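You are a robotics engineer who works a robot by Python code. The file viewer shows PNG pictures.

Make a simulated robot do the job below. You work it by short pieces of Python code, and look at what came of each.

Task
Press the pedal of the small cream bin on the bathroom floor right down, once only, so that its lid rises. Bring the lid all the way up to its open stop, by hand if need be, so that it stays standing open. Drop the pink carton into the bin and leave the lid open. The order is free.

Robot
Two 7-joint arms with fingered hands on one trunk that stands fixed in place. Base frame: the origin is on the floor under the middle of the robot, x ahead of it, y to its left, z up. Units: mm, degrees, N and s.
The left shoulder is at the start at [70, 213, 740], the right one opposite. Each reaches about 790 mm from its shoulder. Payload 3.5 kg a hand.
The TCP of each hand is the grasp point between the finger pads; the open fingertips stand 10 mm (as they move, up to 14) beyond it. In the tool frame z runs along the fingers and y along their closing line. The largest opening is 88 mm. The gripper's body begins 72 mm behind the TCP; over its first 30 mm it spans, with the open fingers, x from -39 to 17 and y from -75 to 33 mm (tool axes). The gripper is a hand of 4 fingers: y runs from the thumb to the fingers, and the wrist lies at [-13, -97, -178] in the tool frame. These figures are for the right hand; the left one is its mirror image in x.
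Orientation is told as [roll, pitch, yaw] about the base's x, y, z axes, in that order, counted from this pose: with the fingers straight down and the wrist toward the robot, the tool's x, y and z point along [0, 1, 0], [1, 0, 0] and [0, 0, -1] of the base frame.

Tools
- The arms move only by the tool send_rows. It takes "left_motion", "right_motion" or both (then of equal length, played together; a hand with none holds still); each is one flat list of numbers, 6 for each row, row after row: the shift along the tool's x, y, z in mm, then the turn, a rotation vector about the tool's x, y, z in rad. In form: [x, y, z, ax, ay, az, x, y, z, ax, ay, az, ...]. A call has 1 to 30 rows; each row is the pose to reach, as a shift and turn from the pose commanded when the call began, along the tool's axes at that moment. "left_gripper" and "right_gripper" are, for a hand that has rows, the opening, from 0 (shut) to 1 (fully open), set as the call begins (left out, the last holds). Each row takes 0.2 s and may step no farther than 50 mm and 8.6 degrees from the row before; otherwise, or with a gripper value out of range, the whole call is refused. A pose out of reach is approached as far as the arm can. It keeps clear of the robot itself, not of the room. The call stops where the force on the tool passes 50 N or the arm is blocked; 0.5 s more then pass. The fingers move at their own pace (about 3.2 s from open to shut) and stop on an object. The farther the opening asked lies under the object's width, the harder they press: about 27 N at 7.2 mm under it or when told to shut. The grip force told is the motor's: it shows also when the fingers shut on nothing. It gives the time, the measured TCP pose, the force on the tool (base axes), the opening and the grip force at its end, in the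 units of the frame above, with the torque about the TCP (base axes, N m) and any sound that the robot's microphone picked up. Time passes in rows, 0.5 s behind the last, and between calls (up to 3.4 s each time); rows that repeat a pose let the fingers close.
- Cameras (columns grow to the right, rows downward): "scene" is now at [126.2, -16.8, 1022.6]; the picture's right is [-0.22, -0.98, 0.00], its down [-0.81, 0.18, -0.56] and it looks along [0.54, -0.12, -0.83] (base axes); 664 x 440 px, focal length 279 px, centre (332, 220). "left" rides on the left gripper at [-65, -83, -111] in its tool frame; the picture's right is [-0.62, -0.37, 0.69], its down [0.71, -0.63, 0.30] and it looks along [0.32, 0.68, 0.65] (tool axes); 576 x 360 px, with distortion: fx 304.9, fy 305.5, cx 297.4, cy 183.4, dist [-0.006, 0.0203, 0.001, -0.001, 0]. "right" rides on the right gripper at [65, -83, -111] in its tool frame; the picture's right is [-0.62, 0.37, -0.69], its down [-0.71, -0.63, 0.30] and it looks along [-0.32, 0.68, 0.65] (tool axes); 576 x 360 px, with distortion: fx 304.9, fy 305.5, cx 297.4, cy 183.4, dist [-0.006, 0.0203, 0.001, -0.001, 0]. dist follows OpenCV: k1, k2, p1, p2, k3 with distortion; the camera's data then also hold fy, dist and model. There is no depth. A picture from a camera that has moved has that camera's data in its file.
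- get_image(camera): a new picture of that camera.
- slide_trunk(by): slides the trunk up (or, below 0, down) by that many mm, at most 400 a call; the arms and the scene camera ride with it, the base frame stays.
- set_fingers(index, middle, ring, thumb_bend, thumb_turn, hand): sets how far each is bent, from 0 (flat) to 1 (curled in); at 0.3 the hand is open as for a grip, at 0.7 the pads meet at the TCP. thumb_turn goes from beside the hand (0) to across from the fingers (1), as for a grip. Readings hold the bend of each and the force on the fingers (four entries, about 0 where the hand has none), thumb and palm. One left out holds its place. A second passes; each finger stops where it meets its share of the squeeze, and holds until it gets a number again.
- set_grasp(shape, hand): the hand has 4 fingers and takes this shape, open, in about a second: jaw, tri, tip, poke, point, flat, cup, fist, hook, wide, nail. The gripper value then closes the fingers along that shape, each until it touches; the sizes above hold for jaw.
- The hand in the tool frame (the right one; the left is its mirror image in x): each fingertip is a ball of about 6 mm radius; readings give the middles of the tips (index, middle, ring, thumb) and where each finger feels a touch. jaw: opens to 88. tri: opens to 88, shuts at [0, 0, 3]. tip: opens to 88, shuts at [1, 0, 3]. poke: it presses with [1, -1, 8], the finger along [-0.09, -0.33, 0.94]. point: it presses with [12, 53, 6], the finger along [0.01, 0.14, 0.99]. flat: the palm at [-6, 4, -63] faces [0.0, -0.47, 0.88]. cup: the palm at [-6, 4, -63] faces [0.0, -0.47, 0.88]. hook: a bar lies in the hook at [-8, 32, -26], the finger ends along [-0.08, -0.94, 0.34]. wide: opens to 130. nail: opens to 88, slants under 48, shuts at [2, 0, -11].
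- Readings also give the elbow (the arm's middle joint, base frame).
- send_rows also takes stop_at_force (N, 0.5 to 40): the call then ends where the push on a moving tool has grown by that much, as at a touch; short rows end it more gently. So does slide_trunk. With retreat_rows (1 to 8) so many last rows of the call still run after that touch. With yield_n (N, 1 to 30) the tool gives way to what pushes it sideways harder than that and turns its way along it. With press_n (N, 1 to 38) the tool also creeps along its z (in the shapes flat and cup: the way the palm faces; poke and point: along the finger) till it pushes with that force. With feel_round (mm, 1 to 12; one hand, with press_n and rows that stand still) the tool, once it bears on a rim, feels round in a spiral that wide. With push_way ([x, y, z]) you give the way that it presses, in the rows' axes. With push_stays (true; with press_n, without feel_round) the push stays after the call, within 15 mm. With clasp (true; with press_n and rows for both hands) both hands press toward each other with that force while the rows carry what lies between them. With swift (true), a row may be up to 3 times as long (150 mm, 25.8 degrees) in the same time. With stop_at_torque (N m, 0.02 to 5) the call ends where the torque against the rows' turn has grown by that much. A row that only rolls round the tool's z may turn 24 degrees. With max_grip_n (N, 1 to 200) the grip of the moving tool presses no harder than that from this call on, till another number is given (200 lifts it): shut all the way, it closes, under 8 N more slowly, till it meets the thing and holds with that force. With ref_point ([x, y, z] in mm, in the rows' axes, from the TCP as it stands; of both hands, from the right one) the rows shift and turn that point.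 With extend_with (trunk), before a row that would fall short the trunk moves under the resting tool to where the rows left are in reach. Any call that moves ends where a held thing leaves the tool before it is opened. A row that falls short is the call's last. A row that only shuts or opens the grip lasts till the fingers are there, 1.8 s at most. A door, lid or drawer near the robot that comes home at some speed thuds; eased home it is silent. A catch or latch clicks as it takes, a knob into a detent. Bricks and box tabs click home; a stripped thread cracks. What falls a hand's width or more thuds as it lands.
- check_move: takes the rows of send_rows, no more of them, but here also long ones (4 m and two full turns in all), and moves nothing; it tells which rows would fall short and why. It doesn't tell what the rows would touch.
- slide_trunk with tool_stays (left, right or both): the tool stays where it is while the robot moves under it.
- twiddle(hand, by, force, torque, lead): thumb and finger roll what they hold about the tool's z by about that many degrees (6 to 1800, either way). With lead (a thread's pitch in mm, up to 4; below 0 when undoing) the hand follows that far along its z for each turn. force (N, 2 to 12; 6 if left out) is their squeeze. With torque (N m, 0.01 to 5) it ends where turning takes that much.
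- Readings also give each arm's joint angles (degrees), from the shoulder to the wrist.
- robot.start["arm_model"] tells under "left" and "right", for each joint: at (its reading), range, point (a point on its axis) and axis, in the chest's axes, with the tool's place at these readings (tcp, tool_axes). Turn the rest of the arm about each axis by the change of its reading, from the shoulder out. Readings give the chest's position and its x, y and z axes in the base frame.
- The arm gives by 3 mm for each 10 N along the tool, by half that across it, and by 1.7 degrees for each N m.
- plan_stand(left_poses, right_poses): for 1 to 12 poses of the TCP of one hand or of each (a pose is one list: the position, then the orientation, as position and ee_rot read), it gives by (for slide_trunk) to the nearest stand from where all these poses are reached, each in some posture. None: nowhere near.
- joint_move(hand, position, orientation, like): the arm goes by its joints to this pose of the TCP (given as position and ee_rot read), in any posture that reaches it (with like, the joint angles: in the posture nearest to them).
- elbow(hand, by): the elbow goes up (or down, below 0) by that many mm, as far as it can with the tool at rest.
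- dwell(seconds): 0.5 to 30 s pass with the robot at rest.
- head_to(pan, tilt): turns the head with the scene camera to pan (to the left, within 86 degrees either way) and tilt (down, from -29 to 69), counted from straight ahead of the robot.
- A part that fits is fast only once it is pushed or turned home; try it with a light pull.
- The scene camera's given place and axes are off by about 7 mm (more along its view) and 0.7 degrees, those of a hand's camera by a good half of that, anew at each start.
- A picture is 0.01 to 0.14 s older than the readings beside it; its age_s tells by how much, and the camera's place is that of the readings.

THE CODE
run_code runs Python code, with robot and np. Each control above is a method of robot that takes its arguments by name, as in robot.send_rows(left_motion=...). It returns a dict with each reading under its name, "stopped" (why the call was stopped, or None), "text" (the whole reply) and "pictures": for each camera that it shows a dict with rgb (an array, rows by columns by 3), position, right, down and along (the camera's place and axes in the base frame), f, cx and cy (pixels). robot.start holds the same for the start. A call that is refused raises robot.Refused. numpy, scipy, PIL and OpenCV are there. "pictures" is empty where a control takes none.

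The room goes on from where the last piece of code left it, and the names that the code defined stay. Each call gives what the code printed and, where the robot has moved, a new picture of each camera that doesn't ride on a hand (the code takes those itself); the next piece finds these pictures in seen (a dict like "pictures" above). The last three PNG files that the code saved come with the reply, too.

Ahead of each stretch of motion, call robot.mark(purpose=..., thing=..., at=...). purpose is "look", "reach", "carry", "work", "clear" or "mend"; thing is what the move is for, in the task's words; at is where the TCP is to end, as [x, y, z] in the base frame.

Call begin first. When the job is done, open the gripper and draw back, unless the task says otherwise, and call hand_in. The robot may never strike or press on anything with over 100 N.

Request:
begin()

```text
The code runs in /workdir/runs/start0.
time_s: 0.0
left_position: [470.8, 183.3, 648.7]
left_ee_rot: [0.0, 0.0, 0.0]
left_ft_force: [-0.2, 0.2, -1.6]
left_torque: [0.0, -0.01, 0.05]
left_width: 87.8
left_finger_force: 0.1
left_shape: jaw
left_bend: [0.3, 0.3, 0.3, 0.3, 0.97]
left_finger forces: [0.1, 0.1, 0.1, 0.0, 0.0, 0.0]
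left_fingertips: [[-5.2, 49.3, 2.4], [9.2, 48.9, 3.0], [23.6, 49.7, 1.0], [-0.6, -49.9, 0.8]]
left_joint angles: [169.2, 1.2, 5.2, 127.0, 4.7, -5.3, 2.2]
left_elbow: [155.6, 216.0, 1027.1]
right_position: [429.5, -232.0, 600.9]
right_ee_rot: [-0.1, 0.1, 0.0]
right_ft_force: [1.0, -0.1, 0.2]
right_torque: [0.03, 0.0, 0.01]
right_width: 87.7
right_finger_force: 0.1
right_shape: jaw
right_bend: [0.3, 0.3, 0.3, 0.3, 0.97]
right_finger forces: [0.1, 0.1, 0.1, 0.0, 0.0, 0.0]
right_fingertips: [[4.7, 48.6, 1.7], [-9.2, 49.8, 3.3], [-23.0, 49.9, 0.0], [-0.1, -49.9, 0.1]]
right_joint angles: [167.0, 0.8, -8.7, 137.9, -6.2, 7.6, -7.1]
right_elbow: [161.6, -221.5, 1020.5]
trunk travel left (down, up): [-303.0, 537.0]
chest position: [1.6, 0.3, 738.5]
chest axes: [[1.0, 0.0, -0.0022], [0.0, 1.0, 0.0001], [0.0022, -0.0001, 1.0]]
head pan, tilt: [-12.7, 56.0]
at 0 s; pictures: scene
```

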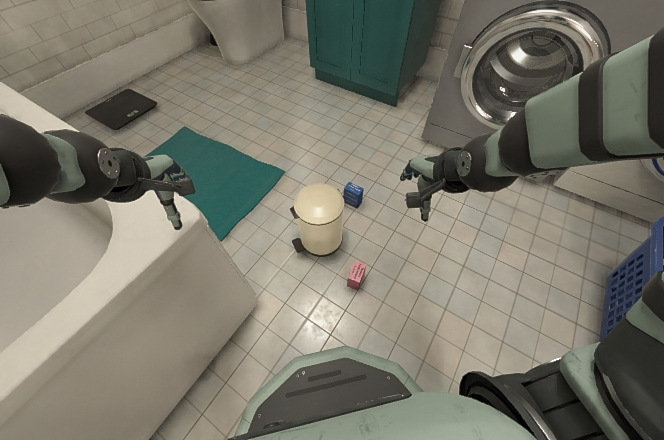

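```python
import cv2, json
from PIL import Image
print(robot.start.keys())
print(robot.start["arm_model"])
S0=robot.start["pictures"]["scene"]
print({k:v for k,v in S0.items() if k!='rgb'})
def save(p,name,box=None,k=1):
    im=p['rgb'] if isinstance(p,dict) else p
    im=np.asarray(im).astype(np.uint8)
    if box: im=im[box[1]:box[3],box[0]:box[2]]
    if k!=1: im=cv2.resize(im,None,fx=k,fy=k,interpolation=cv2.INTER_CUBIC)
    Image.fromarray(im).save(name)
save(S0,'s0.png',(270,165,390,305),7)
L0=robot.get_image(camera='left'); R0=robot.get_image(camera='right')
print(L0.keys())
L0=L0['pictures']['left'];R0=R0['pictures']['right']
print({k:v for k,v in L0.items() if k!='rgb'})
print({k:v for k,v in R0.items() if k!='rgb'})
save(L0,'l0.png',k=2);save(R0,'r0.png',k=2)
```

```text
dict_keys(['stopped', 'text', 'time_s', 'left_position', 'left_ee_rot', 'left_ft_force', 'left_torque', 'left_width', 'left_finger_force', 'left_shape', 'left_bend', 'left_finger forces', 'left_fingertips', 'left_joint angles', 'left_elbow', 'right_position', 'right_ee_rot', 'right_ft_force', 'right_torque', 'right_width', 'right_finger_force', 'right_shape', 'right_bend', 'right_finger forces', 'right_fingertips', 'right_joint angles', 'right_elbow', 'trunk travel left (down, up)', 'chest position', 'chest axes', 'head pan, tilt', 'pictures', 'arm_model'])
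{'left': {'at': [169.19, 1.23, 5.25, 126.98, 4.74, -5.29, 2.18], 'range': [[-66.0, 170.0], [-23.0, 147.0], [-147.0, 147.0], [2.0, 144.0], [-84.0, 84.0], [-115.0, 115.0], [-172.0, 172.0]], 'point': [[68.3, 145.5, 0.3], [68.3, 213.0, 0.3], [84.7, 214.9, 87.3], [151.3, 216.7, 284.9], [321.2, 196.6, 141.2], [370.1, 196.3, 87.8], [403.3, 196.3, 44.0]], 'axis': [[0.0, -1.0, 0.0001], [-0.9827, 0.0, 0.1853], [-0.1852, -0.0217, -0.9825], [0.0859, 0.9956, -0.0382], [0.7368, -0.0377, 0.675], [-0.0302, -0.9993, -0.0228], [-0.6046, 0.0001, 0.7966]], 'slides': [False, False, False, False, False, False, False], 'tcp': [467.6, 183.7, -89.7], 'tool_axes': [[0.0, 1.0, -0.0001], [1.0, 0.0, 0.0035], [0.0035, -0.0001, -1.0]]}, 'right': {'at': [167.01, 0.82, -8.73, 137.9, -6.21, 7.64, -7.08], 'range': [[-66.0, 170.0], [-23.0, 147.0], [-147.0, 147.0], [2.0, 144.0], [-84.0, 84.0], [-115.0, 115.0], [-172.0, 172.0]], 'point': [[68.3, -145.3, 0.3], [68.3, -212.8, 0.3], [88.0, -214.0, 86.6], [161.9, -221.4, 281.6], [293.3, -245.1, 102.4], [329.1, -243.9, 39.6], [362.3, -243.9, -4.2]], 'axis': [[0.0, -1.0, 0.0001], [0.9749, 0.0, -0.2225], [0.2225, -0.0142, 0.9748], [0.1511, 0.9883, -0.0201], [-0.8638, 0.1221, -0.4888], [-0.0982, -0.9924, -0.0743], [0.6046, -0.0002, -0.7966]], 'slides': [False, False, False, False, False, False, False], 'tcp': [426.6, -231.4, -137.9], 'tool_axes': [[0.0001, 1.0, -0.0001], [1.0, -0.0001, 0.0035], [0.0035, -0.0001, -1.0]]}}
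{'position': array([ 126.2,  -16.8, 1022.6]), 'right': array([-2.192e-01, -9.757e-01,  4.000e-04]), 'down': array([-0.8102,  0.1818, -0.5573]), 'along': array([ 0.5437, -0.1225, -0.8303]), 'f': 278.9, 'cx': 332.0, 'cy': 220.0, 'age_s': 0.09}
dict_keys(['stopped', 'text', 'taken', 'pictures'])
{'position': array([387.1, 118.6, 758.4]), 'right': array([-0.3679, -0.6211, -0.692 ]), 'down': array([-0.6308,  0.7135, -0.305 ]), 'along': array([ 0.6833,  0.3243, -0.6542]), 'f': 304.9, 'cx': 297.4, 'cy': 183.4, 'fy': 305.5, 'dist': array([-0.006 ,  0.0203,  0.001 , -0.001 ,  0.    ]), 'model': 'radial', 'age_s': 0.078}
{'position': array([ 346.8, -165.8,  712.5]), 'right': array([ 0.3686, -0.6205,  0.6922]), 'down': array([-0.6298, -0.7144, -0.305 ]), 'along': array([ 0.6837, -0.3235, -0.6541]), 'f': 304.9, 'cx': 297.4, 'cy': 183.4, 'fy': 305.5, 'dist': array([-0.006 ,  0.0203,  0.001 , -0.001 ,  0.    ]), 'model': 'radial', 'age_s': 0.077}
at 0 s; pictures: s0.png, l0.png, r0.png
```

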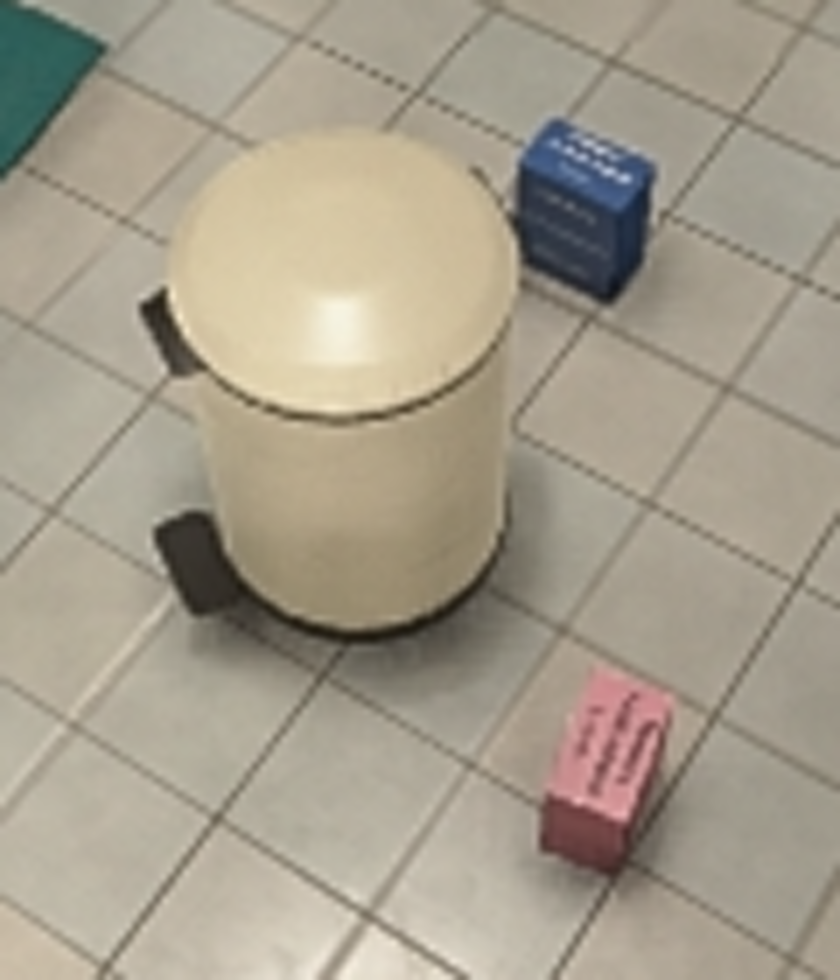

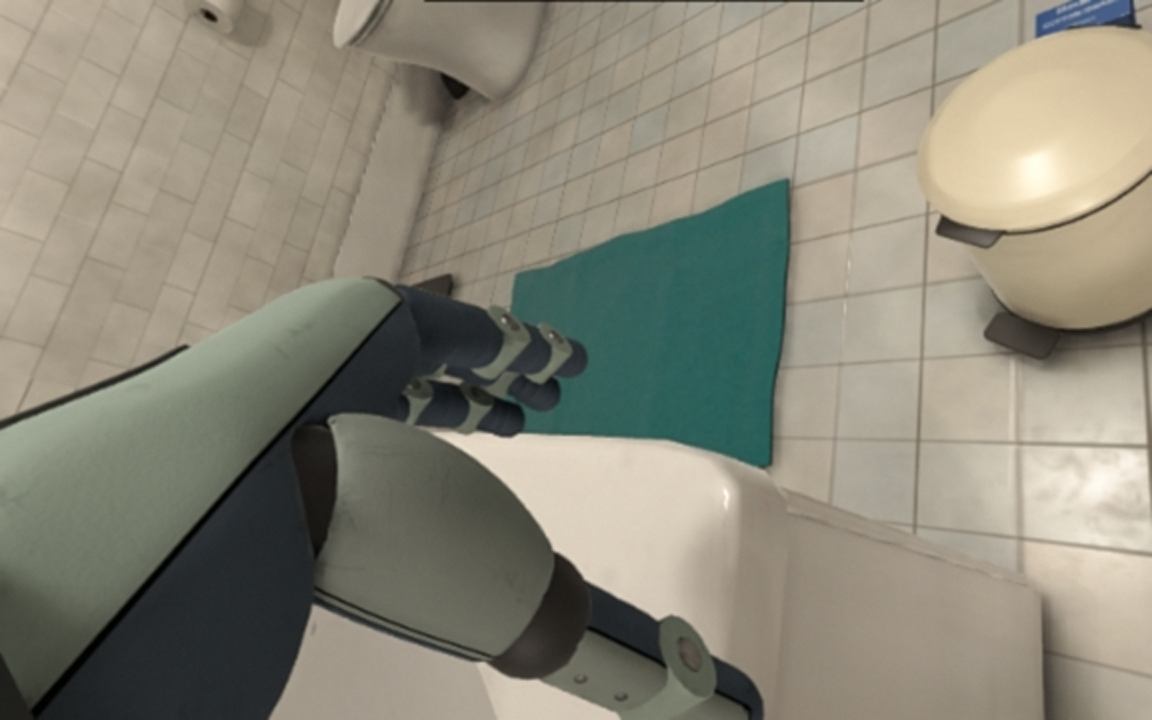

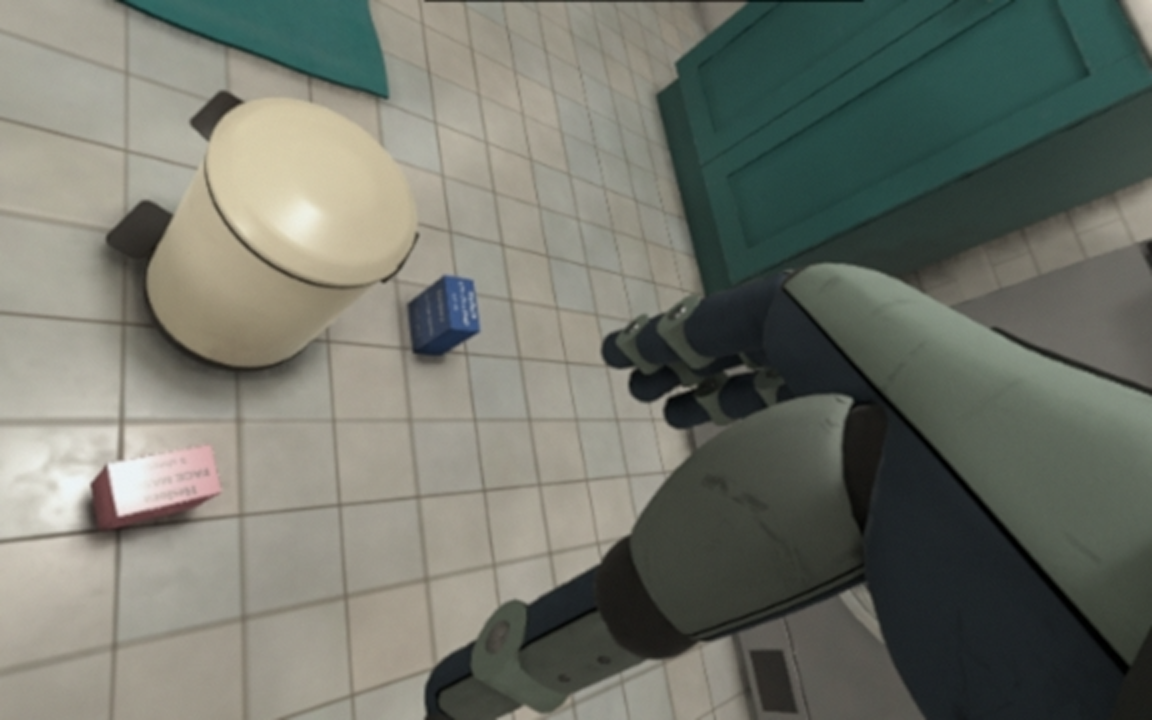

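```python
from scipy.spatial.transform import Rotation as Rot, Slerp
from scipy.optimize import least_squares
np.set_printoptions(precision=2,suppress=True,linewidth=160)
def KD(p):
    K=np.array([[p['f'],0,p['cx']],[0,p.get('fy',p['f']),p['cy']],[0,0,1.]])
    return K,np.array(p.get('dist',np.zeros(5)),float)
def CR(p): return np.array([p['right'],p['down'],p['along']]).T
def ray(p,uv):
    K,D=KD(p)
    x=cv2.undistortPoints(np.array([[uv]],float),K,D)[0,0]
    d=CR(p)@np.array([x[0],x[1],1]); return np.array(p['position'],float),d/np.linalg.norm(d)
def onz(p,uv,z=0):
    o,d=ray(p,uv); return o+d*(z-o[2])/d[2]
def proj(p,P):
    P=np.atleast_2d(np.array(P,float)); K,D=KD(p)
    Q=(P-p['position'])@CR(p)
    return cv2.projectPoints(Q,np.zeros(3),np.zeros(3),K,D)[0][:,0]
def tri(*obs):
    A=np.zeros((3,3));b=np.zeros(3)
    rs=[ray(p,uv) for p,uv in obs]
    for o,d in rs:
        M=np.eye(3)-np.outer(d,d);A+=M;b+=M@o
    X=np.linalg.solve(A,b)
    return X,np.array([np.linalg.norm(np.cross(X-o,d)) for o,d in rs])
def zoom(p,name,box,k,pts=None,step=10):
    im=np.asarray(p['rgb']).astype(np.uint8)[box[1]:box[3],box[0]:box[2]]
    im=cv2.resize(im,None,fx=k,fy=k,interpolation=cv2.INTER_CUBIC).copy()
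    for u in range(-(-box[0]//step)*step,box[2],step):
        x=int((u-box[0]+.5)*k); cv2.line(im,(x,0),(x,8),(255,0,0),1); cv2.putText(im,str(u),(x-12,20),0,0.38,(255,0,0),1)
    for v in range(-(-box[1]//step)*step,box[3],step):
        y=int((v-box[1]+.5)*k); cv2.line(im,(0,y),(8,y),(255,0,0),1); cv2.putText(im,str(v),(10,y+4),0,0.38,(255,0,0),1)
    if pts is not None:
        for q in proj(p,pts):
            cv2.circle(im,(int((q[0]-box[0]+.5)*k),int((q[1]-box[1]+.5)*k)),2,(0,255,0),-1)
    Image.fromarray(im).save(name)
def unz(xy,box,k): return (xy[0]/k+box[0]-.5, xy[1]/k+box[1]-.5)
zoom(R0,'r0z.png',(40,35,220,195),6)
zoom(L0,'l0z.png',(446,0,576,190),6)
zoom(S0,'s0z.png',(0,60,400,440),3,step=20)
```

```text
at 0 s; pictures: r0z.png, l0z.png, s0z.png
```

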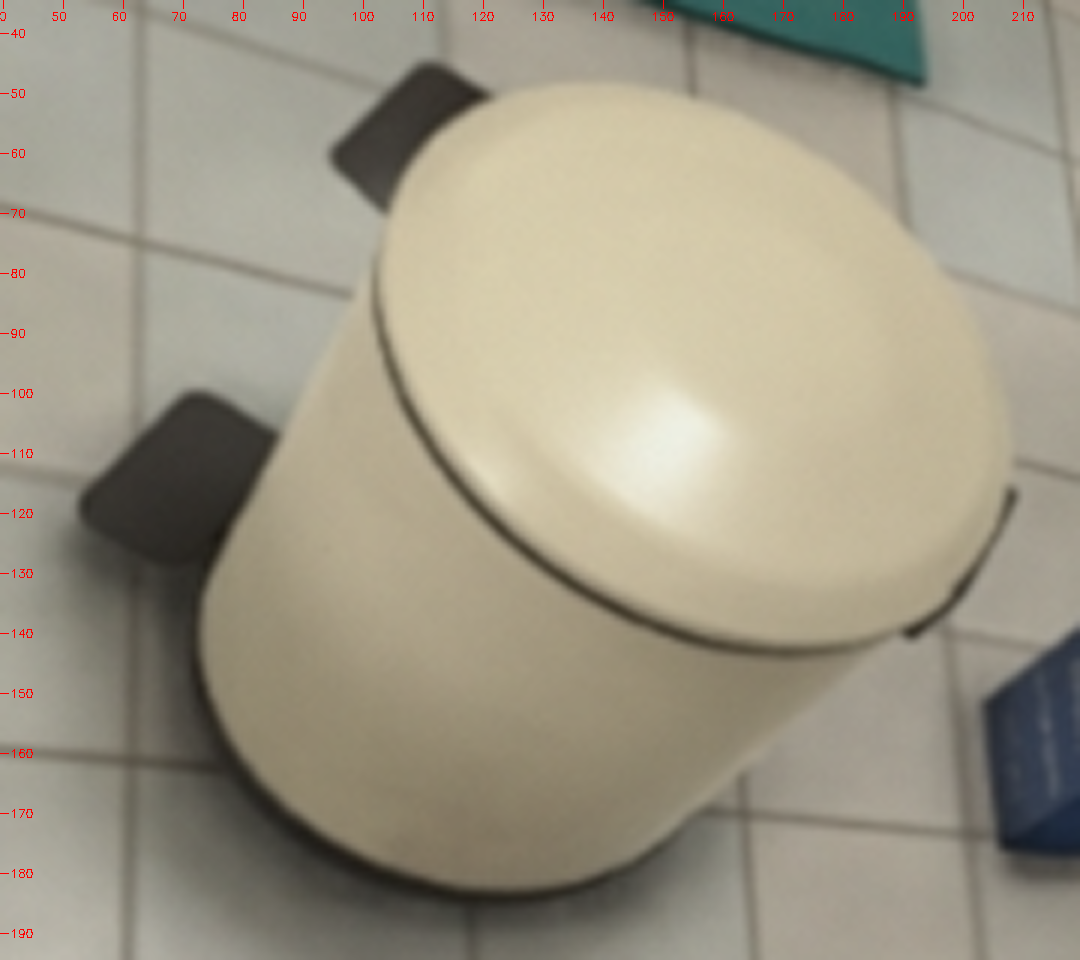

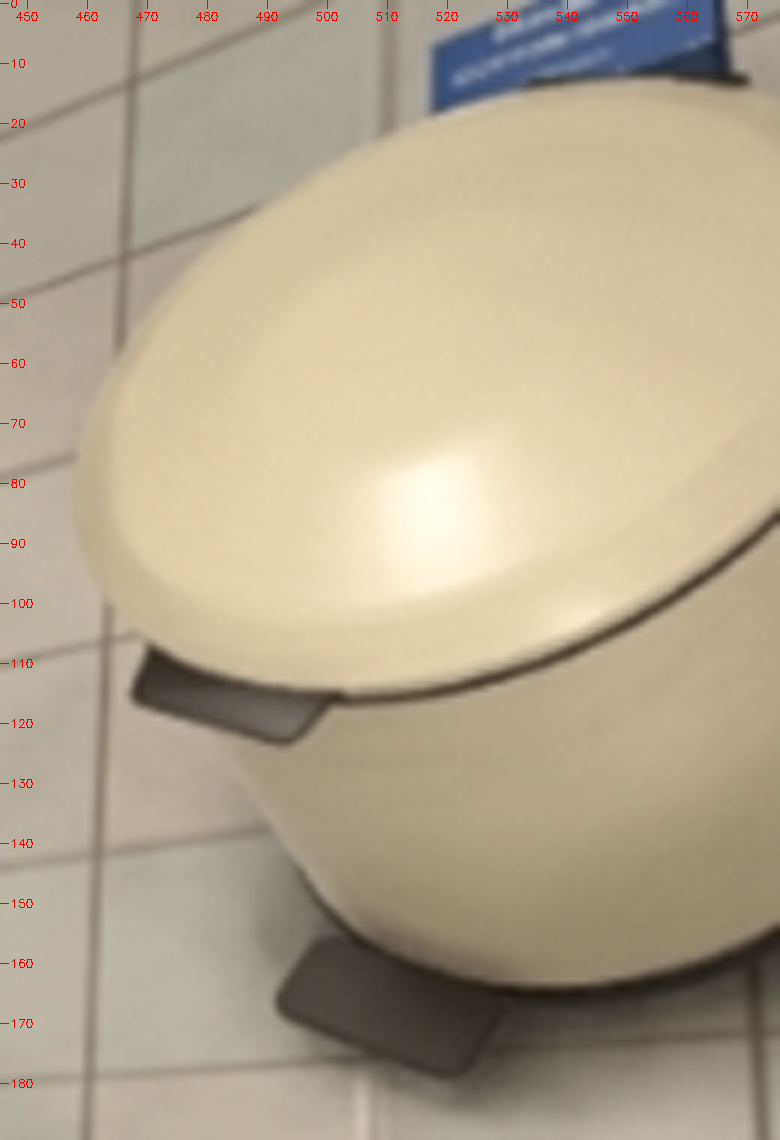

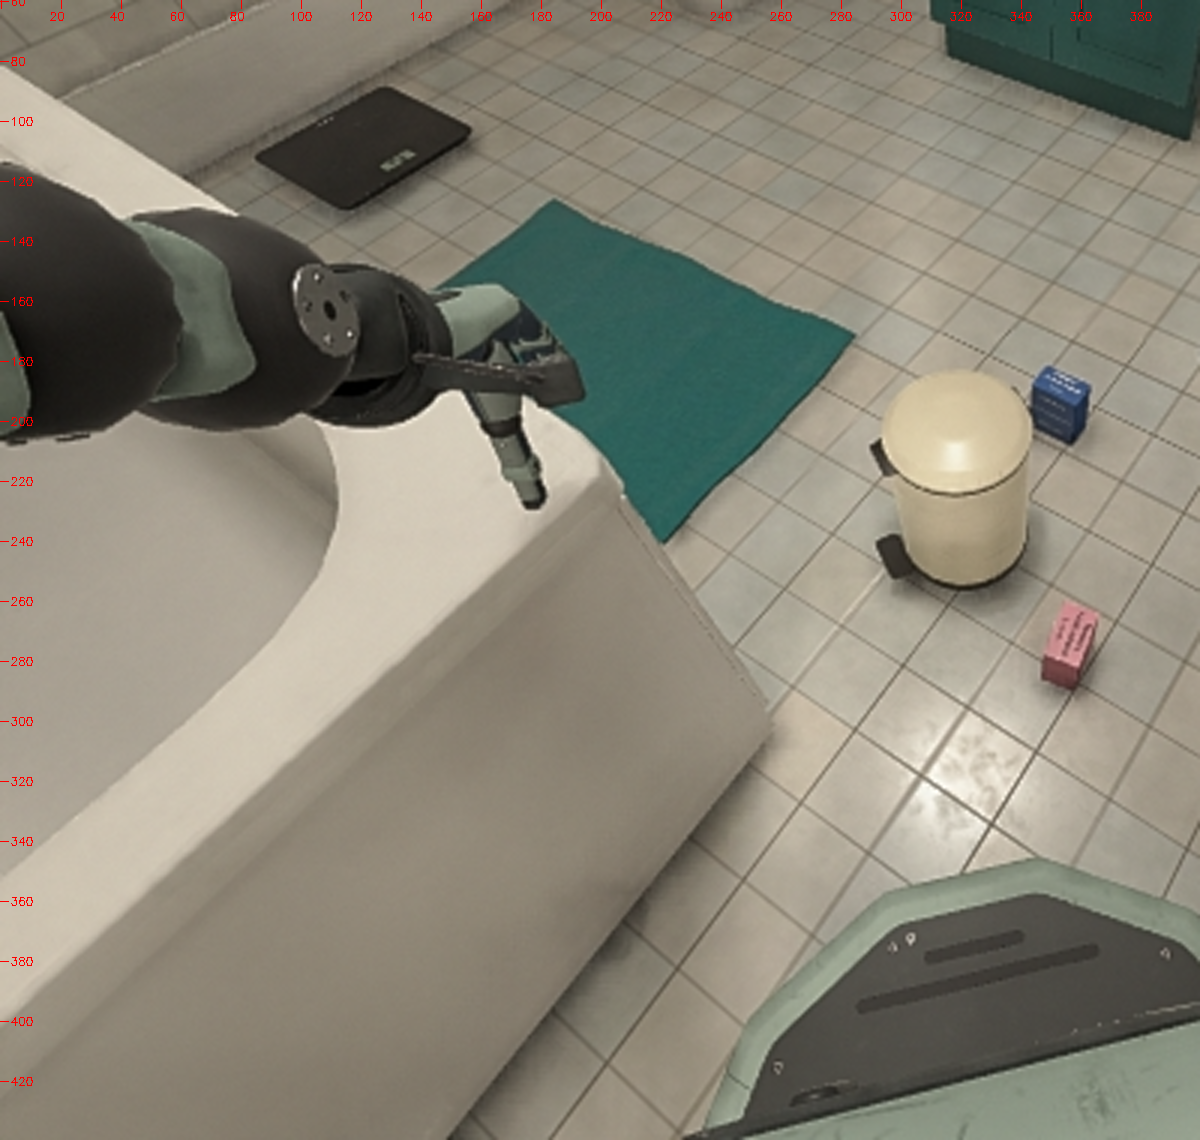

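```python
bR=(40,35,220,195);bL=(446,0,576,190);bS=(270,165,390,305);bT=(0,60,400,440)
r=lambda x,y:(R0,unz((x,y),bR,6)); l=lambda x,y:(L0,unz((x,y),bL,6)); s=lambda x,y:(S0,unz((x,y),bS,7)); t=lambda x,y:(S0,unz((x,y),bT,3))
r2=lambda x,y:(R0,(x/2-.5,y/2-.5)); l2=lambda x,y:(L0,(x/2-.5,y/2-.5))
print('mat corner',tri(r(926,86),l2(789,180),t(856,335)), onz(*r(926,86)),onz(*l2(789,180)),onz(*t(856,335)))
print('tab far',tri(r(428,57),l(128,700),s(137,305)))
print('tab near',tri(r(325,155),l(293,748),s(177,379)))
print('pedal far',tri(r(195,385),l(272,1008),s(152,528)))
print('pedal near',tri(r(72,508),l(462,1082),s(197,620)))
print('hinge near',tri(r(908,636),l(748,80)))
print('hinge far',tri(r(1015,490),l(530,80),s(473,168)))
print('carton top')
for a,b in [((595,665),(211,446)),((674,692),(221,491)),((630,822),(115,517)),((545,797),(107,464))]:
    print(tri(s(*a),r2(*b)))
print('carton bot')
for a,b in [((540,850),(91,485)),((617,874),(99,531))]:
    print(tri(s(*a),r2(*b)),onz(*s(*a)),onz(*r2(*b)))
print('tub floor',onz(*t(772,722)),onz(*t(450,1135)),onz(*l2(1042,592)),onz(*l2(1043,715)))
print('tub top corner',tri(t(622,490),l2(785,500)),tri(t(597,460),l2(728,480)))
for z in (450,500,550):
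    print(z,onz(*t(597,470),z),onz(*t(0,1020),z),onz(*t(0,65),z),onz(*l2(728,480),z),onz(*l2(728,650),z))
# circles
rim=[r(376,290),r(400,400),r(470,505),r(600,600),r(780,652),l(400,697),l(550,660),l(700,580),l(775,517),s(215,380),s(270,410),s(340,420),s(430,400),s(495,345)]
def fitc(obs,x0,fixz=None):
    def f(x):
        z=x[3] if fixz is None else fixz
        return [np.linalg.norm(onz(p,uv,z)[:2]-x[:2])-x[2] for p,uv in obs]
    q=least_squares(f,x0);return q.x,q.fun
print(fitc(rim+[r(600,83),r(850,180),r(1000,400),l(75,490),l(250,210),l(450,110),s(168,270),s(340,128),s(519,260)],[700,-100,90,260]))
bot=[r(195,650),r(240,770),r(350,860),r(500,903),r(620,880),l(550,997),l(700,975),l(310,890),s(260,610),s(350,640),s(450,610),s(505,550)]
print(fitc(bot,[700,-100,90,0],0))
```

```text
mat corner (array([1125.74,   16.45,    6.63]), array([ 6.59, 12.98, 18.54])) [1136.4    24.97    0.  ] [1126.86   28.43    0.  ] [1134.62   -1.9     0.  ]
tab far (array([711.93,  15.8 , 250.71]), array([ 5.19,  9.27, 13.55]))
tab near (array([666.33,   3.64, 249.47]), array([ 5.94,  9.36, 14.11]))
pedal far (array([712.84,  35.92,  36.22]), array([ 5.2 , 10.64, 15.12]))
pedal near (array([651.01,  19.52,  34.61]), array([ 6.59, 10.2 , 15.16]))
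hinge near (array([ 713.3 , -170.46,  238.54]), array([7.27, 7.27]))
hinge far (array([ 766.08, -165.31,  246.41]), array([ 8.42,  6.59, 14.12]))
carton top
(array([ 525.65, -181.38,  152.44]), array([6.49, 6.49]))
(array([ 503.11, -213.28,  154.07]), array([7.8, 7.8]))
(array([ 450.46, -176.62,  137.26]), array([8.7, 8.7]))
(array([ 477.4 , -143.24,  123.18]), array([8.49, 8.49]))
carton bot
(array([ 476.64, -144.53,   49.75]), array([7.31, 7.31])) [ 488.32 -155.78    0.  ] [ 492.56 -137.85    0.  ]
(array([ 451.7 , -177.09,   61.22]), array([7.97, 7.97])) [ 466.13 -193.06    0.  ] [ 467.87 -172.05    0.  ]
tub floor [508.04 182.14   0.  ] [170.09 514.72   0.  ] [497.53 197.17   0.  ] [421.87 274.71   0.  ]
tub top corner (array([487.28, 174.17, 545.  ]), array([9.55, 9.55])) (array([485.46, 174.32, 585.11]), array([8.44, 8.44]))
450 [585.32 221.22 450.  ] [262.72 540.52 450.  ] [1376.55  966.46  450.  ] [561.9  233.51 450.  ] [489.03 287.89 450.  ]
500 [545.23 200.44 500.  ] [250.79 491.86 500.  ] [1267.37  880.6   500.  ] [533.56 214.88 500.  ] [472.51 260.44 500.  ]
550 [505.14 179.65 550.  ] [238.87 443.19 550.  ] [1158.19  794.74  550.  ] [505.22 196.25 550.  ] [455.98 232.99 550.  ]
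(array([709.23, -88.83,  89.37, 255.94]), array([ -0.5 ,  -0.5 ,  -1.46,  -5.02,  -8.1 ,   9.79,   6.95,   2.18,  -1.35,  -8.59,  -4.58,  -0.74,   4.48,   7.13,   5.01,   4.54,  -3.56,   7.4 ,  -1.65,
        -9.97, -14.34,   3.85,   9.01]))
(array([727.03, -88.66,  92.71,   0.  ]), array([ 1.2 , -1.59, -5.64, -7.74, -9.38,  5.29,  5.87,  0.25, -9.36, -0.57,  7.21, 14.48]))
at 0 s; pictures: none, as the robot has not moved
```

```python
def ortho(p,z=0,xr=(250,1450),yr=(-700,500),res=2):
    xs=np.arange(xr[1],xr[0],-res); ys=np.arange(yr[1],yr[0],-res)
    Y,X=np.meshgrid(ys,xs); P=np.stack([X,Y,np.full(X.shape,z)],-1).reshape(-1,3).astype(float)
    uv=proj(p,P).reshape(X.shape+(2,)).astype(np.float32)
    return cv2.remap(np.asarray(p['rgb']).astype(np.uint8),uv[...,0],uv[...,1],cv2.INTER_CUBIC)
Image.fromarray(np.hstack([ortho(p) for p in (L0,S0,R0)])).save('ortho.png')
R_0=np.array([[0,1,0],[1,0,0],[0,0,-1.]]).T
def Rof(rpy): return Rot.from_euler('xyz',rpy,degrees=True).as_matrix()@R_0
def rpyof(R): return Rot.from_matrix(R@R_0.T).as_euler('xyz',degrees=True)
st=robot.start
def tips(st,h): return np.array(st[h+'_position'])+np.array(st[h+'_fingertips'])@Rof(st[h+'_ee_rot']).T
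zoom(S0,'s0t.png',(130,140,470,250),4,pts=np.vstack([tips(st,'left'),tips(st,'right')]))
zoom(R0,'a.png',(200,130,400,360),3,pts=tips(st,'right'),step=20)
zoom(L0,'b.png',(200,130,400,360),3,pts=tips(st,'left'),step=20)
Image.fromarray(np.hstack([np.array(Image.open('b.png')),np.array(Image.open('a.png'))])).save('ab.png')
import os; os.remove('a.png'); os.remove('b.png')
```

```text
at 0 s; pictures: ortho.png, s0t.png, ab.png
```

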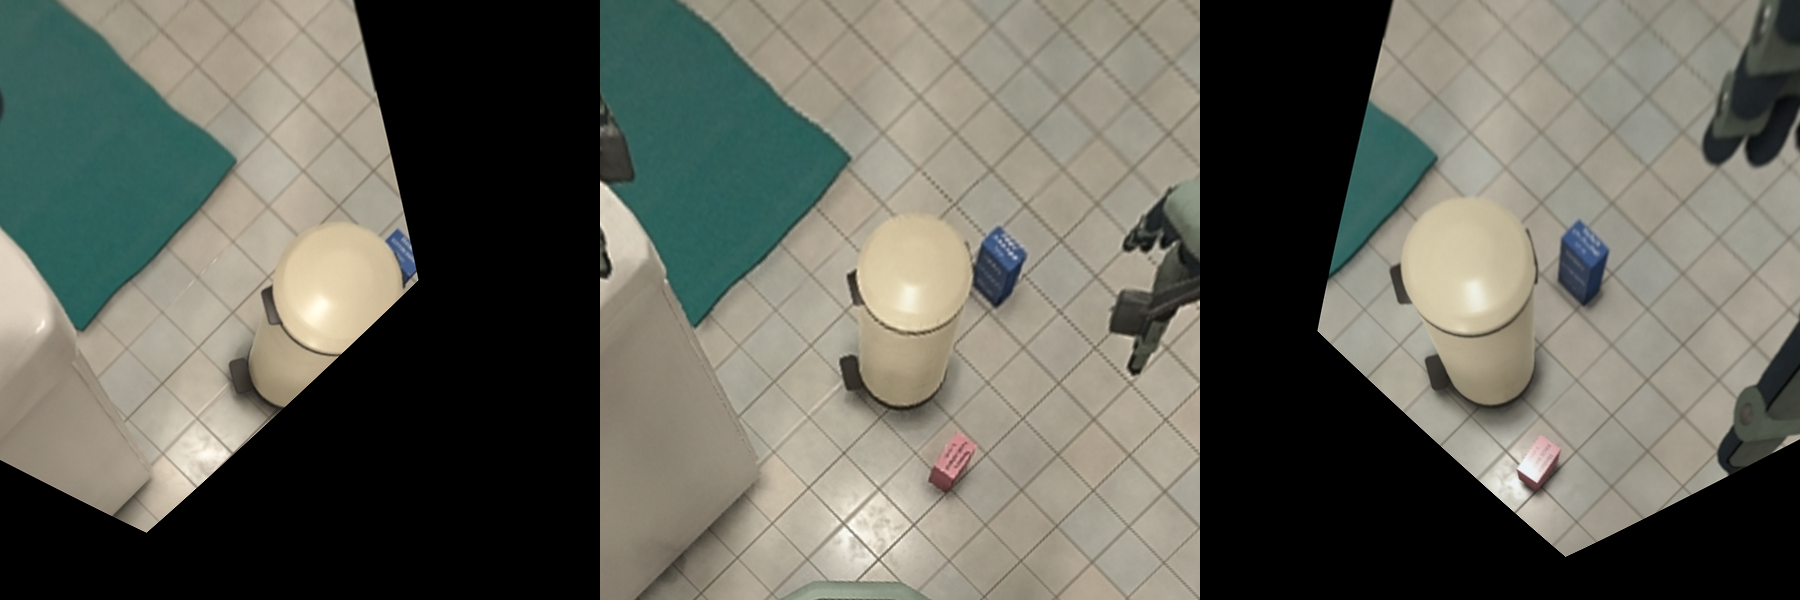

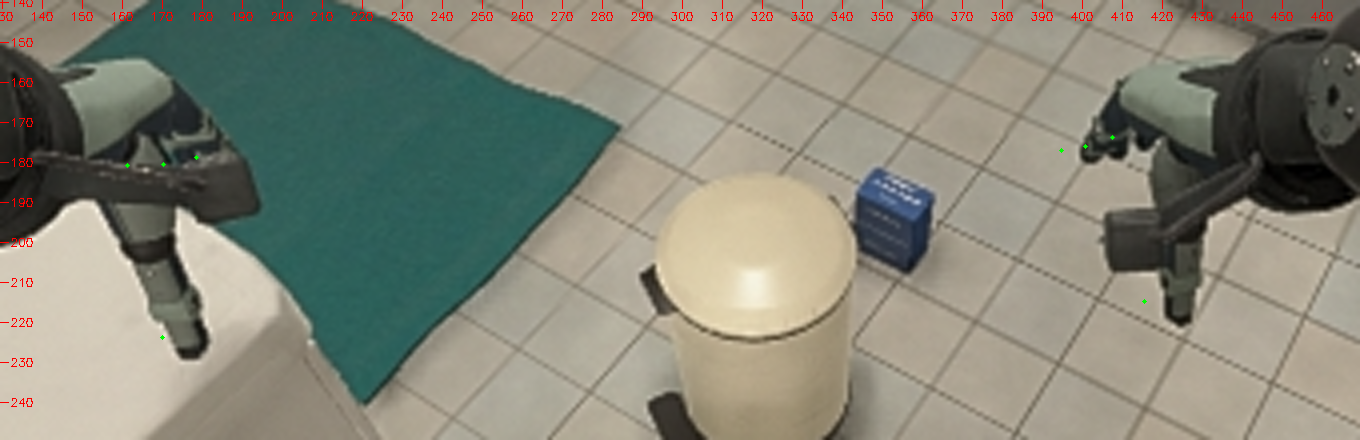

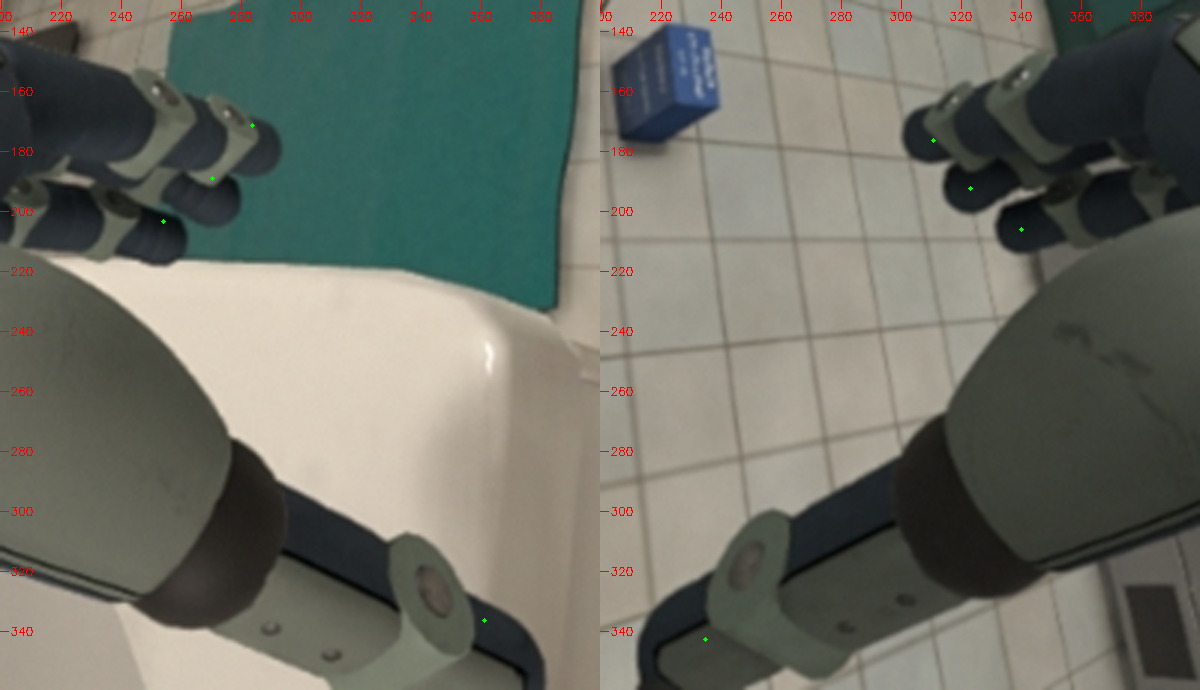

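```python
from scipy import ndimage as ndi
def ridge(p):
    g=np.asarray(p['rgb']).astype(float).mean(2)
    return (ndi.gaussian_filter(g,2.5)-ndi.gaussian_filter(g,0.7))/(ndi.gaussian_filter(g,2.5)+5)
def floormask(p):
    im=np.asarray(p['rgb']).astype(float); b=ndi.median_filter(im,size=(5,5,1))
    g=b.mean(2); sat=(b.max(2)-b.min(2))/g
    m=(g>95)&(sat<0.2)
    return ndi.binary_erosion(m,iterations=4)
def gridsearch(p,angs,pitches):
    rg=ridge(p);m=floormask(p)
    v,u=np.nonzero((rg>0.02)&m)
    K,D=KD(p); x=cv2.undistortPoints(np.stack([u,v],1)[:,None].astype(float),K,D)[:,0]
    d=np.c_[x,np.ones(len(x))]@CR(p).T; P=p['position']+d*(-p['position'][2]/d[:,2:3])
    ok=(P[:,0]>300)&(P[:,0]<1100)&(P[:,1]>-600)&(P[:,1]<170); P=P[ok,:2]-[700,-50]
    best=None
    for a in angs:
        e=np.array([[np.cos(np.radians(a)),np.sin(np.radians(a))],[-np.sin(np.radians(a)),np.cos(np.radians(a))]]); q=P@e.T
        for pt in pitches:
            c=np.exp(2j*np.pi*q/pt).mean(0); sc=abs(c).sum()
            if best is None or sc>best[0]: best=(sc,a,pt,np.angle(c)/2/np.pi*pt)
    return best
for p in (L0,S0,R0): print(gridsearch(p,np.arange(40,50,.25),np.arange(85,115,.5)))
```

```text
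(np.float64(0.68047369802431), np.float64(43.75), np.float64(97.0), array([-43.97, -26.42]))
code5:8: RuntimeWarning: invalid value encountered in divide
  g=b.mean(2); sat=(b.max(2)-b.min(2))/g
(np.float64(0.8099336515838995), np.float64(44.25), np.float64(101.0), array([ 33.04, -48.8 ]))
(np.float64(0.7589154917829548), np.float64(44.75), np.float64(99.5), array([ 48.21, -37.69]))
at 0 s; pictures: none, as the robot has not moved
```

```python
import warnings; warnings.filterwarnings('ignore')
L0['cam']='left';R0['cam']='right';S0['cam']='scene'
CAL={c:np.zeros(6) for c in('left','right','scene')}
def cal(p,C=None):
    c=(C or CAL)[p['cam']]; R=CR(p); U,_,Vt=np.linalg.svd(R); R=U@Vt
    q=dict(p); q['position']=np.array(p['position'])+R@c[:3]
    R2=R@Rot.from_rotvec(np.radians(c[3:])).as_matrix()
    q['right'],q['down'],q['along']=R2.T; return q
def floorpts(p,uv):
    K,D=KD(p); x=cv2.undistortPoints(uv[:,None].astype(float),K,D)[:,0]
    d=np.c_[x,np.ones(len(x))]@CR(p).T; return p['position']+d*(-p['position'][2]/d[:,2:3])
def gq(P,G):
    a=np.radians(G[0]); e=np.array([[np.cos(a),np.sin(a)],[-np.sin(a),np.cos(a)]])
    return ((P[:,:2]-[700,-50])@e.T-G[2:4])/G[1]
def linepts(p,G,tol=7,n=400,pc=None):
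    rg=ridge(p);m=floormask(p); v,u=np.nonzero((rg>0.025)&m); uv=np.stack([u,v],1).astype(float)
    P=floorpts(pc or p,uv)
    ok=(P[:,0]>300)&(P[:,0]<1300)&(P[:,1]>-700)&(P[:,1]<170)
    q=gq(P,G); d=abs(q-np.round(q))*G[1]; ax=d.argmin(1); ok&=(d.min(1)<tol)&(d.max(1)>tol+3)
    i=np.nonzero(ok)[0]; i=np.random.RandomState(0).permutation(i)[:n]
    return (p,uv[i],ax[i],np.round(q[i,ax[i]]))
LP=[linepts(L0,np.array([43.75,97,53,-26.4])),linepts(S0,np.array([44.25,101,33,-48.8])),linepts(R0,np.array([44.75,99.5,48.2,-37.7]))]
print([len(x[1]) for x in LP])
bA=(200,130,400,360)
tl,tr=tips(st,'left'),tips(st,'right')
KN=[(L0,unz(a,bA,3),tl[i],1.5) for i,a in enumerate([(253,146),(214,200),(160,238)])]+[(R0,unz((a[0]-600,a[1]),bA,3),tr[i],1.5) for i,a in enumerate([(930,135),(970,187),(1022,227)])]
bB=(130,140,470,250)
KN+=[(S0,unz((191,346),bB,4),tl[3],1.),(S0,unz((1179,311),bB,4),tr[3],1.),(S0,unz((1092,152),bB,4),tr[0],1.)]
PT={'mat':[r(926,86),l2(789,180),t(856,335)],'tabF':[r(428,57),l(128,700),s(137,305)],'tabN':[r(325,155),l(293,748),s(177,379)],
'pedF':[r(195,385),l(272,1008),s(152,528)],'pedN':[r(72,508),l(462,1082),s(197,620)],'hN':[r(908,636),l(748,80)],'hF':[r(1015,490),l(530,80),s(473,168)],
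'c1':[s(595,665),r2(211,446)],'c2':[s(674,692),r2(221,491)],'c3':[s(630,822),r2(115,517)],'c4':[s(545,797),r2(107,464)],'c4b':[s(540,850),r2(91,485)],'c3b':[s(617,874),r2(99,531)]}
G=np.array([44.5,100,47,-37.])
def BA():
    global CAL,G
    names=list(PT); X0=np.array([tri(*[(cal(p),uv) for p,uv in PT[n]])[0] for n in names])
    cams=['left','right','scene']
    def f(x):
        C={c:x[6*i:6*i+6] for i,c in enumerate(cams)};g=x[18:22];X=x[22:].reshape(-1,3);out=[]
        cache={}
        def cc(p):
            if id(p) not in cache: cache[id(p)]=cal(p,C)
            return cache[id(p)]
        for c in cams: out+=list(C[c]/([5,5,8,.6,.6,.6] if c=='scene' else [3,3,4,.35,.35,.35]))
        for p,uv,ax,k in LP:
            q=cc(p);P=floorpts(q,uv);d=(gq(P,g)[np.arange(len(ax)),ax]-k)*g[1]
            out+=list(d/(np.linalg.norm(P-q['position'],axis=1)/300)/2.0)
        for p,uv,P,sg in KN: out+=list((proj(cc(p),P)[0]-uv)/sg)
        for n,P in zip(names,X):
            for p,uv in PT[n]: out+=list((proj(cc(p),P)[0]-uv)/0.8)
        return np.array(out)
    q=least_squares(f,np.r_[np.concatenate([CAL[c] for c in cams]),G,X0.ravel()],loss='soft_l1',x_scale='jac')
    CAL={c:q.x[6*i:6*i+6] for i,c in enumerate(cams)};G=q.x[18:22]
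    sd=np.sqrt(np.diag(np.linalg.pinv(q.jac.T@q.jac)))
    print(CAL,G,np.std(q.fun))
    W=dict(zip(names,q.x[22:].reshape(-1,3)))
    for i,n in enumerate(names): print(n,W[n],sd[22+3*i:25+3*i],[round(float(np.linalg.norm(proj(cal(p),W[n])[0]-uv)),1) for p,uv in PT[n]])
    return W
W=BA()
cl=lambda o:[(cal(p),uv) for p,uv in o]
print(fitc(cl(rim),[700,-100,90,260]));print(fitc(cl(bot),[700,-100,90,0],0))
print('tub floor',[onz(*o) for o in cl([t(772,722),t(450,1135),l2(1042,592),l2(1043,715)])])
print(tri(*cl([t(622,490),l2(785,500)])))
print([onz(*o,550) for o in cl([t(597,470),t(0,1020),t(0,65),l2(728,480),l2(728,650),l2(560,436),l2(670,440),l2(765,472)])])
print('base',[[onz(*o,z) for o in cl([t(1040,858),t(885,893),t(742,1015),t(705,1130)])] for z in (150,300)])
```

```text
[400, 400, 400]
{'left': array([ 0.58, -3.35, -1.9 ,  0.22, -0.12, -0.15]), 'right': array([ 0.34,  0.38,  0.44, -0.04, -0.01,  0.2 ]), 'scene': array([-5.98, -4.99,  4.76, -0.25, -0.79, -0.12])} [ 44.79 100.01  50.83 -36.67] 0.5426035285213036
mat [1133.62   22.97    3.55] [9.73 3.06 9.02] [0.2, 0.2, 0.0]
tabF [714.3   20.25 252.31] [3.05 1.45 3.46] [0.1, 0.2, 0.3]
tabN [668.46   8.23 252.06] [2.77 1.38 3.47] [0.4, 0.4, 0.3]
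pedF [716.21  41.23  36.48] [3.49 1.93 5.63] [0.0, 0.1, 0.3]
pedN [653.59  24.35  38.02] [3.2  1.87 6.17] [0.7, 0.6, 0.3]
hN [ 728.61 -182.41  233.33] [4.9  3.49 5.43] [11.2, 1.2]
hF [ 761.42 -158.3   257.11] [3.59 1.93 3.77] [0.4, 0.4, 0.3]
c1 [ 553.07 -178.69   88.74] [ 6.96  1.97 19.32] [0.5, 0.2]
c2 [ 525.7  -212.12   99.4 ] [ 5.97  2.45 18.12] [0.2, 0.1]
c3 [ 464.98 -170.83   97.55] [ 3.54  1.69 14.07] [0.3, 0.1]
c4 [ 496.33 -135.65   73.77] [ 4.34  1.77 15.45] [0.5, 0.2]
c4b [ 493.4  -137.15    0.04] [ 4.19  1.89 16.28] [0.3, 0.1]
c3b [ 465.14 -171.17   20.07] [ 3.6   1.86 15.57] [0.2, 0.1]
(array([716.86, -82.1 ,  85.9 , 244.35]), array([-0.27,  0.77,  1.35,  0.08,  0.16, -0.47, -0.22, -0.3 , -0.54,  0.48, -0.02, -0.72, -0.17, -0.14]))
(array([724.72, -83.68,  87.07,   0.  ]), array([ 0.96, -0.5 , -2.04, -0.71,  0.35, -1.98,  0.21, -1.35,  3.26,  0.81, -1.25,  2.24]))
tub floor [array([512.12, 201.32,   0.  ]), array([171.13, 533.08,   0.  ]), array([502.01, 192.56,   0.  ]), array([426.14, 270.25,   0.  ])]
(array([482.32, 174.03, 559.31]), array([2.33, 2.33]))
[array([510.46, 192.83, 550.  ]), array([242.38, 457.38, 550.  ]), array([1170.1 ,  824.04,  550.  ]), array([508.1 , 193.28, 550.  ]), array([458.25, 230.28, 550.  ]), array([595.39, 258.19, 550.  ]), array([542.21, 205.42, 550.  ]), array([499.73, 178.92, 550.  ])]
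base [[array([268.29, -74.31, 150.  ]), array([269.57,  75.84, 150.  ]), array([199.63, 212.42, 150.  ]), array([124.74, 245.99, 150.  ])], [array([245.2 , -63.66, 300.  ]), array([246.26,  60.64, 300.  ]), array([188.35, 173.71, 300.  ]), array([126.36, 201.51, 300.  ])]]
at 0 s; pictures: none, as the robot has not moved
```

```python
from scipy.interpolate import CubicSpline, PchipInterpolator
del PT['hN']
def boxpts(x):
    cx,cy,a,Ln,Wd,H=x; u=np.array([np.cos(np.radians(a)),np.sin(np.radians(a)),0]);v=np.array([-u[1],u[0],0]);c=np.array([cx,cy,0]);z=np.array([0,0,H])
    return dict(c1=c+u*Ln/2+v*Wd/2+z,c2=c+u*Ln/2-v*Wd/2+z,c3=c-u*Ln/2-v*Wd/2+z,c4=c-u*Ln/2+v*Wd/2+z,c3b=c-u*Ln/2-v*Wd/2,c4b=c-u*Ln/2+v*Wd/2,c1b=c+u*Ln/2+v*Wd/2,c2b=c+u*Ln/2-v*Wd/2)
def fitbox():
    q=least_squares(lambda x:np.concatenate([proj(cal(p),P)[0]-uv for n,P in boxpts(x).items() if n in PT for p,uv in PT[n]]),[510,-175,-37,73,43,80]);print(q.x,np.abs(q.fun).max());return q.x
BX=fitbox()
def path(st,h,wps,n,Rend=None,rspan=(0,1)):
    p0=np.array(st[h+'_position'],float);Ra=Rof(st[h+'_ee_rot'])
    P=np.vstack([p0]+[np.array(w,float) for w in wps]); d=np.r_[0,np.cumsum(np.linalg.norm(np.diff(P,axis=0),axis=1)+1e-6)];d/=d[-1]
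    sp=CubicSpline(d,P,bc_type='natural')
    tt=np.arange(1,n+1)/n; ss=0.75*(3*tt**2-2*tt**3)+0.25*tt
    Rb=Ra if Rend is None else Rend
    rv=Rot.from_matrix(Ra.T@Rb).as_rotvec()
    return [(sp(x),Ra@Rot.from_rotvec(rv*np.clip((x-rspan[0])/(rspan[1]-rspan[0]),0,1)).as_matrix()) for x in ss]
def rows(st,h,poses):
    p0=np.array(st[h+'_position'],float);Ra=Rof(st[h+'_ee_rot'])
    return [float(v) for p,R in poses for v in np.r_[Ra.T@(p-p0),Rot.from_matrix(Ra.T@R).as_rotvec()]]
def show(o,hs=('left','right')):
    print('stopped',o['stopped'],'t',o.get('time_s'))
    for h in hs:
        print(h,{k[len(h)+1:]:v for k,v in o.items() if k.startswith(h+'_')})
    print({k:v for k,v in o.items() if not k.startswith(('left','right')) and k not in('text','pictures','stopped','time_s')})
def pic(c):
    p=robot.get_image(camera=c)['pictures'][c];p['cam']=c;return p
Rp=Rot.from_euler('x',-15,degrees=True).as_matrix()@Rof([0,-19,0])
print(rpyof(Rp),'wrist',Rp@[13,-97,-178],'cam',Rp@[-65,-83,-111],'finger',Rp@[.09,-.33,.94])
e=[float(x) for x in rpyof(Rp)]
print(robot.plan_stand(left_poses=[[690,20,12]+e,[690,20,60]+e],right_poses=[[510,-175,55,0,0,53],[715,-80,310,0,0,20]])['text'])
pl=path(st,'left',[[510,75,625],[570,25,530],[600,20,440]],12,Rp)
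for p,R in pl: print(p,'wrist',p+R@[13,-97,-178])
print(robot.check_move(left_motion=rows(st,'left',pl))['text'])
```

```text
[ 511.66 -175.19  -34.92   74.72   42.91   84.12] 1.04098093715686
[-15.82 -18.33   5.09] wrist [-149.67   47.94  128.7 ] cam [-114.62  -42.62   92.1 ] finger [-0.01 -0.17 -0.99]
by: None
[474.15 171.01 647.92] wrist [375.05 185.5  824.64]
[480.07 149.96 646.26] wrist [377.35 166.99 820.68]
[488.52 122.91 642.65] wrist [381.05 143.26 813.81]
[500.02  93.67 634.67] wrist [386.98 117.84 801.7 ]
[515.48  66.94 618.77] wrist [396.43  95.2  780.91]
[534.54  46.36 593.39] wrist [409.35  78.72 750.05]
[554.07  32.55 561.71] wrist [422.96  68.81 712.55]
[570.74  24.72 528.33] wrist [434.15  64.52 673.32]
[582.75  21.29 497.37] wrist [441.38  64.12 636.81]
[591.13  20.21 471.1 ] wrist [445.88  65.46 605.71]
[596.81  20.01 451.39] wrist [448.74  66.99 582.28]
[600.  20. 440.] wrist [450.33  67.94 568.7 ]
every row is in reach
left fingertips at the last pose, as now bent (base frame): [[646.0, 19.0, 455.0], [647.0, 32.0, 451.0], [646.0, 47.0, 450.0], [552.0, 16.0, 423.0]]
at 0 s; pictures: scene
```

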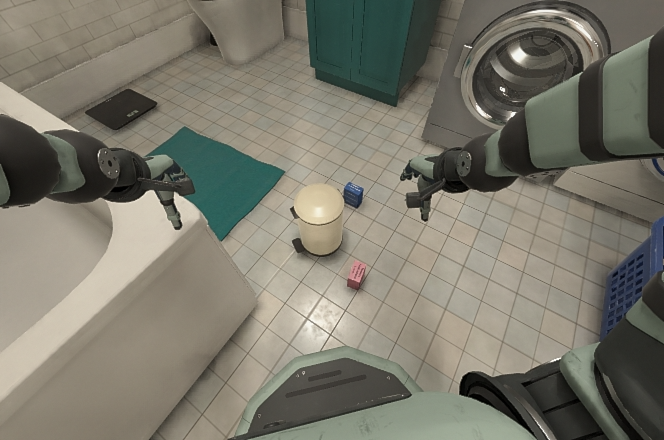

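```python
def Rl(lean,pitch,yaw): return Rot.from_euler('z',yaw,degrees=True).as_matrix()@Rot.from_euler('x',-lean,degrees=True).as_matrix()@Rof([0,pitch,0])
def ps(h,p,R):
    o=robot.plan_stand(**{h+'_poses':[[float(x) for x in np.r_[p,rpyof(R)]]]}); return o['text']
print('carton',ps('right',[510,-175,55],Rof([0,0,53])),'drop',ps('right',[715,-80,310],Rof([0,0,20])))
sh=np.array([70,213,436])
for p in ([690,20,12],[675,16,15],[660,12,15],[637,25,15]):
    for a in ((15,-19,0),(15,-28,0),(5,-28,-10),(10,-5,0)):
        R=Rl(*a);print(p,a,round(np.linalg.norm(p+R@[13,-97,-178]-sh)),ps('left',p,R))
```

```text
carton by: -300.0 drop by: None
[690, 20, 12] (15, -19, 0) 574 by: None
[690, 20, 12] (15, -28, 0) 573 by: None
[690, 20, 12] (5, -28, -10) 572 by: None
[690, 20, 12] (10, -5, 0) 590 by: None
[675, 16, 15] (15, -19, 0) 561 by: None
[675, 16, 15] (15, -28, 0) 561 by: None
[675, 16, 15] (5, -28, -10) 560 by: None
[675, 16, 15] (10, -5, 0) 577 by: None
[660, 12, 15] (15, -19, 0) 550 by: -300.0
[660, 12, 15] (15, -28, 0) 550 by: -300.0
[660, 12, 15] (5, -28, -10) 549 by: -300.0
[660, 12, 15] (10, -5, 0) 565 by: None
[637, 25, 15] (15, -19, 0) 528 by: -300.0
[637, 25, 15] (15, -28, 0) 529 by: -300.0
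[637, 25, 15] (5, -28, -10) 528 by: -300.0
[637, 25, 15] (10, -5, 0) 542 by: -300.0
at 0 s; pictures: scene
```

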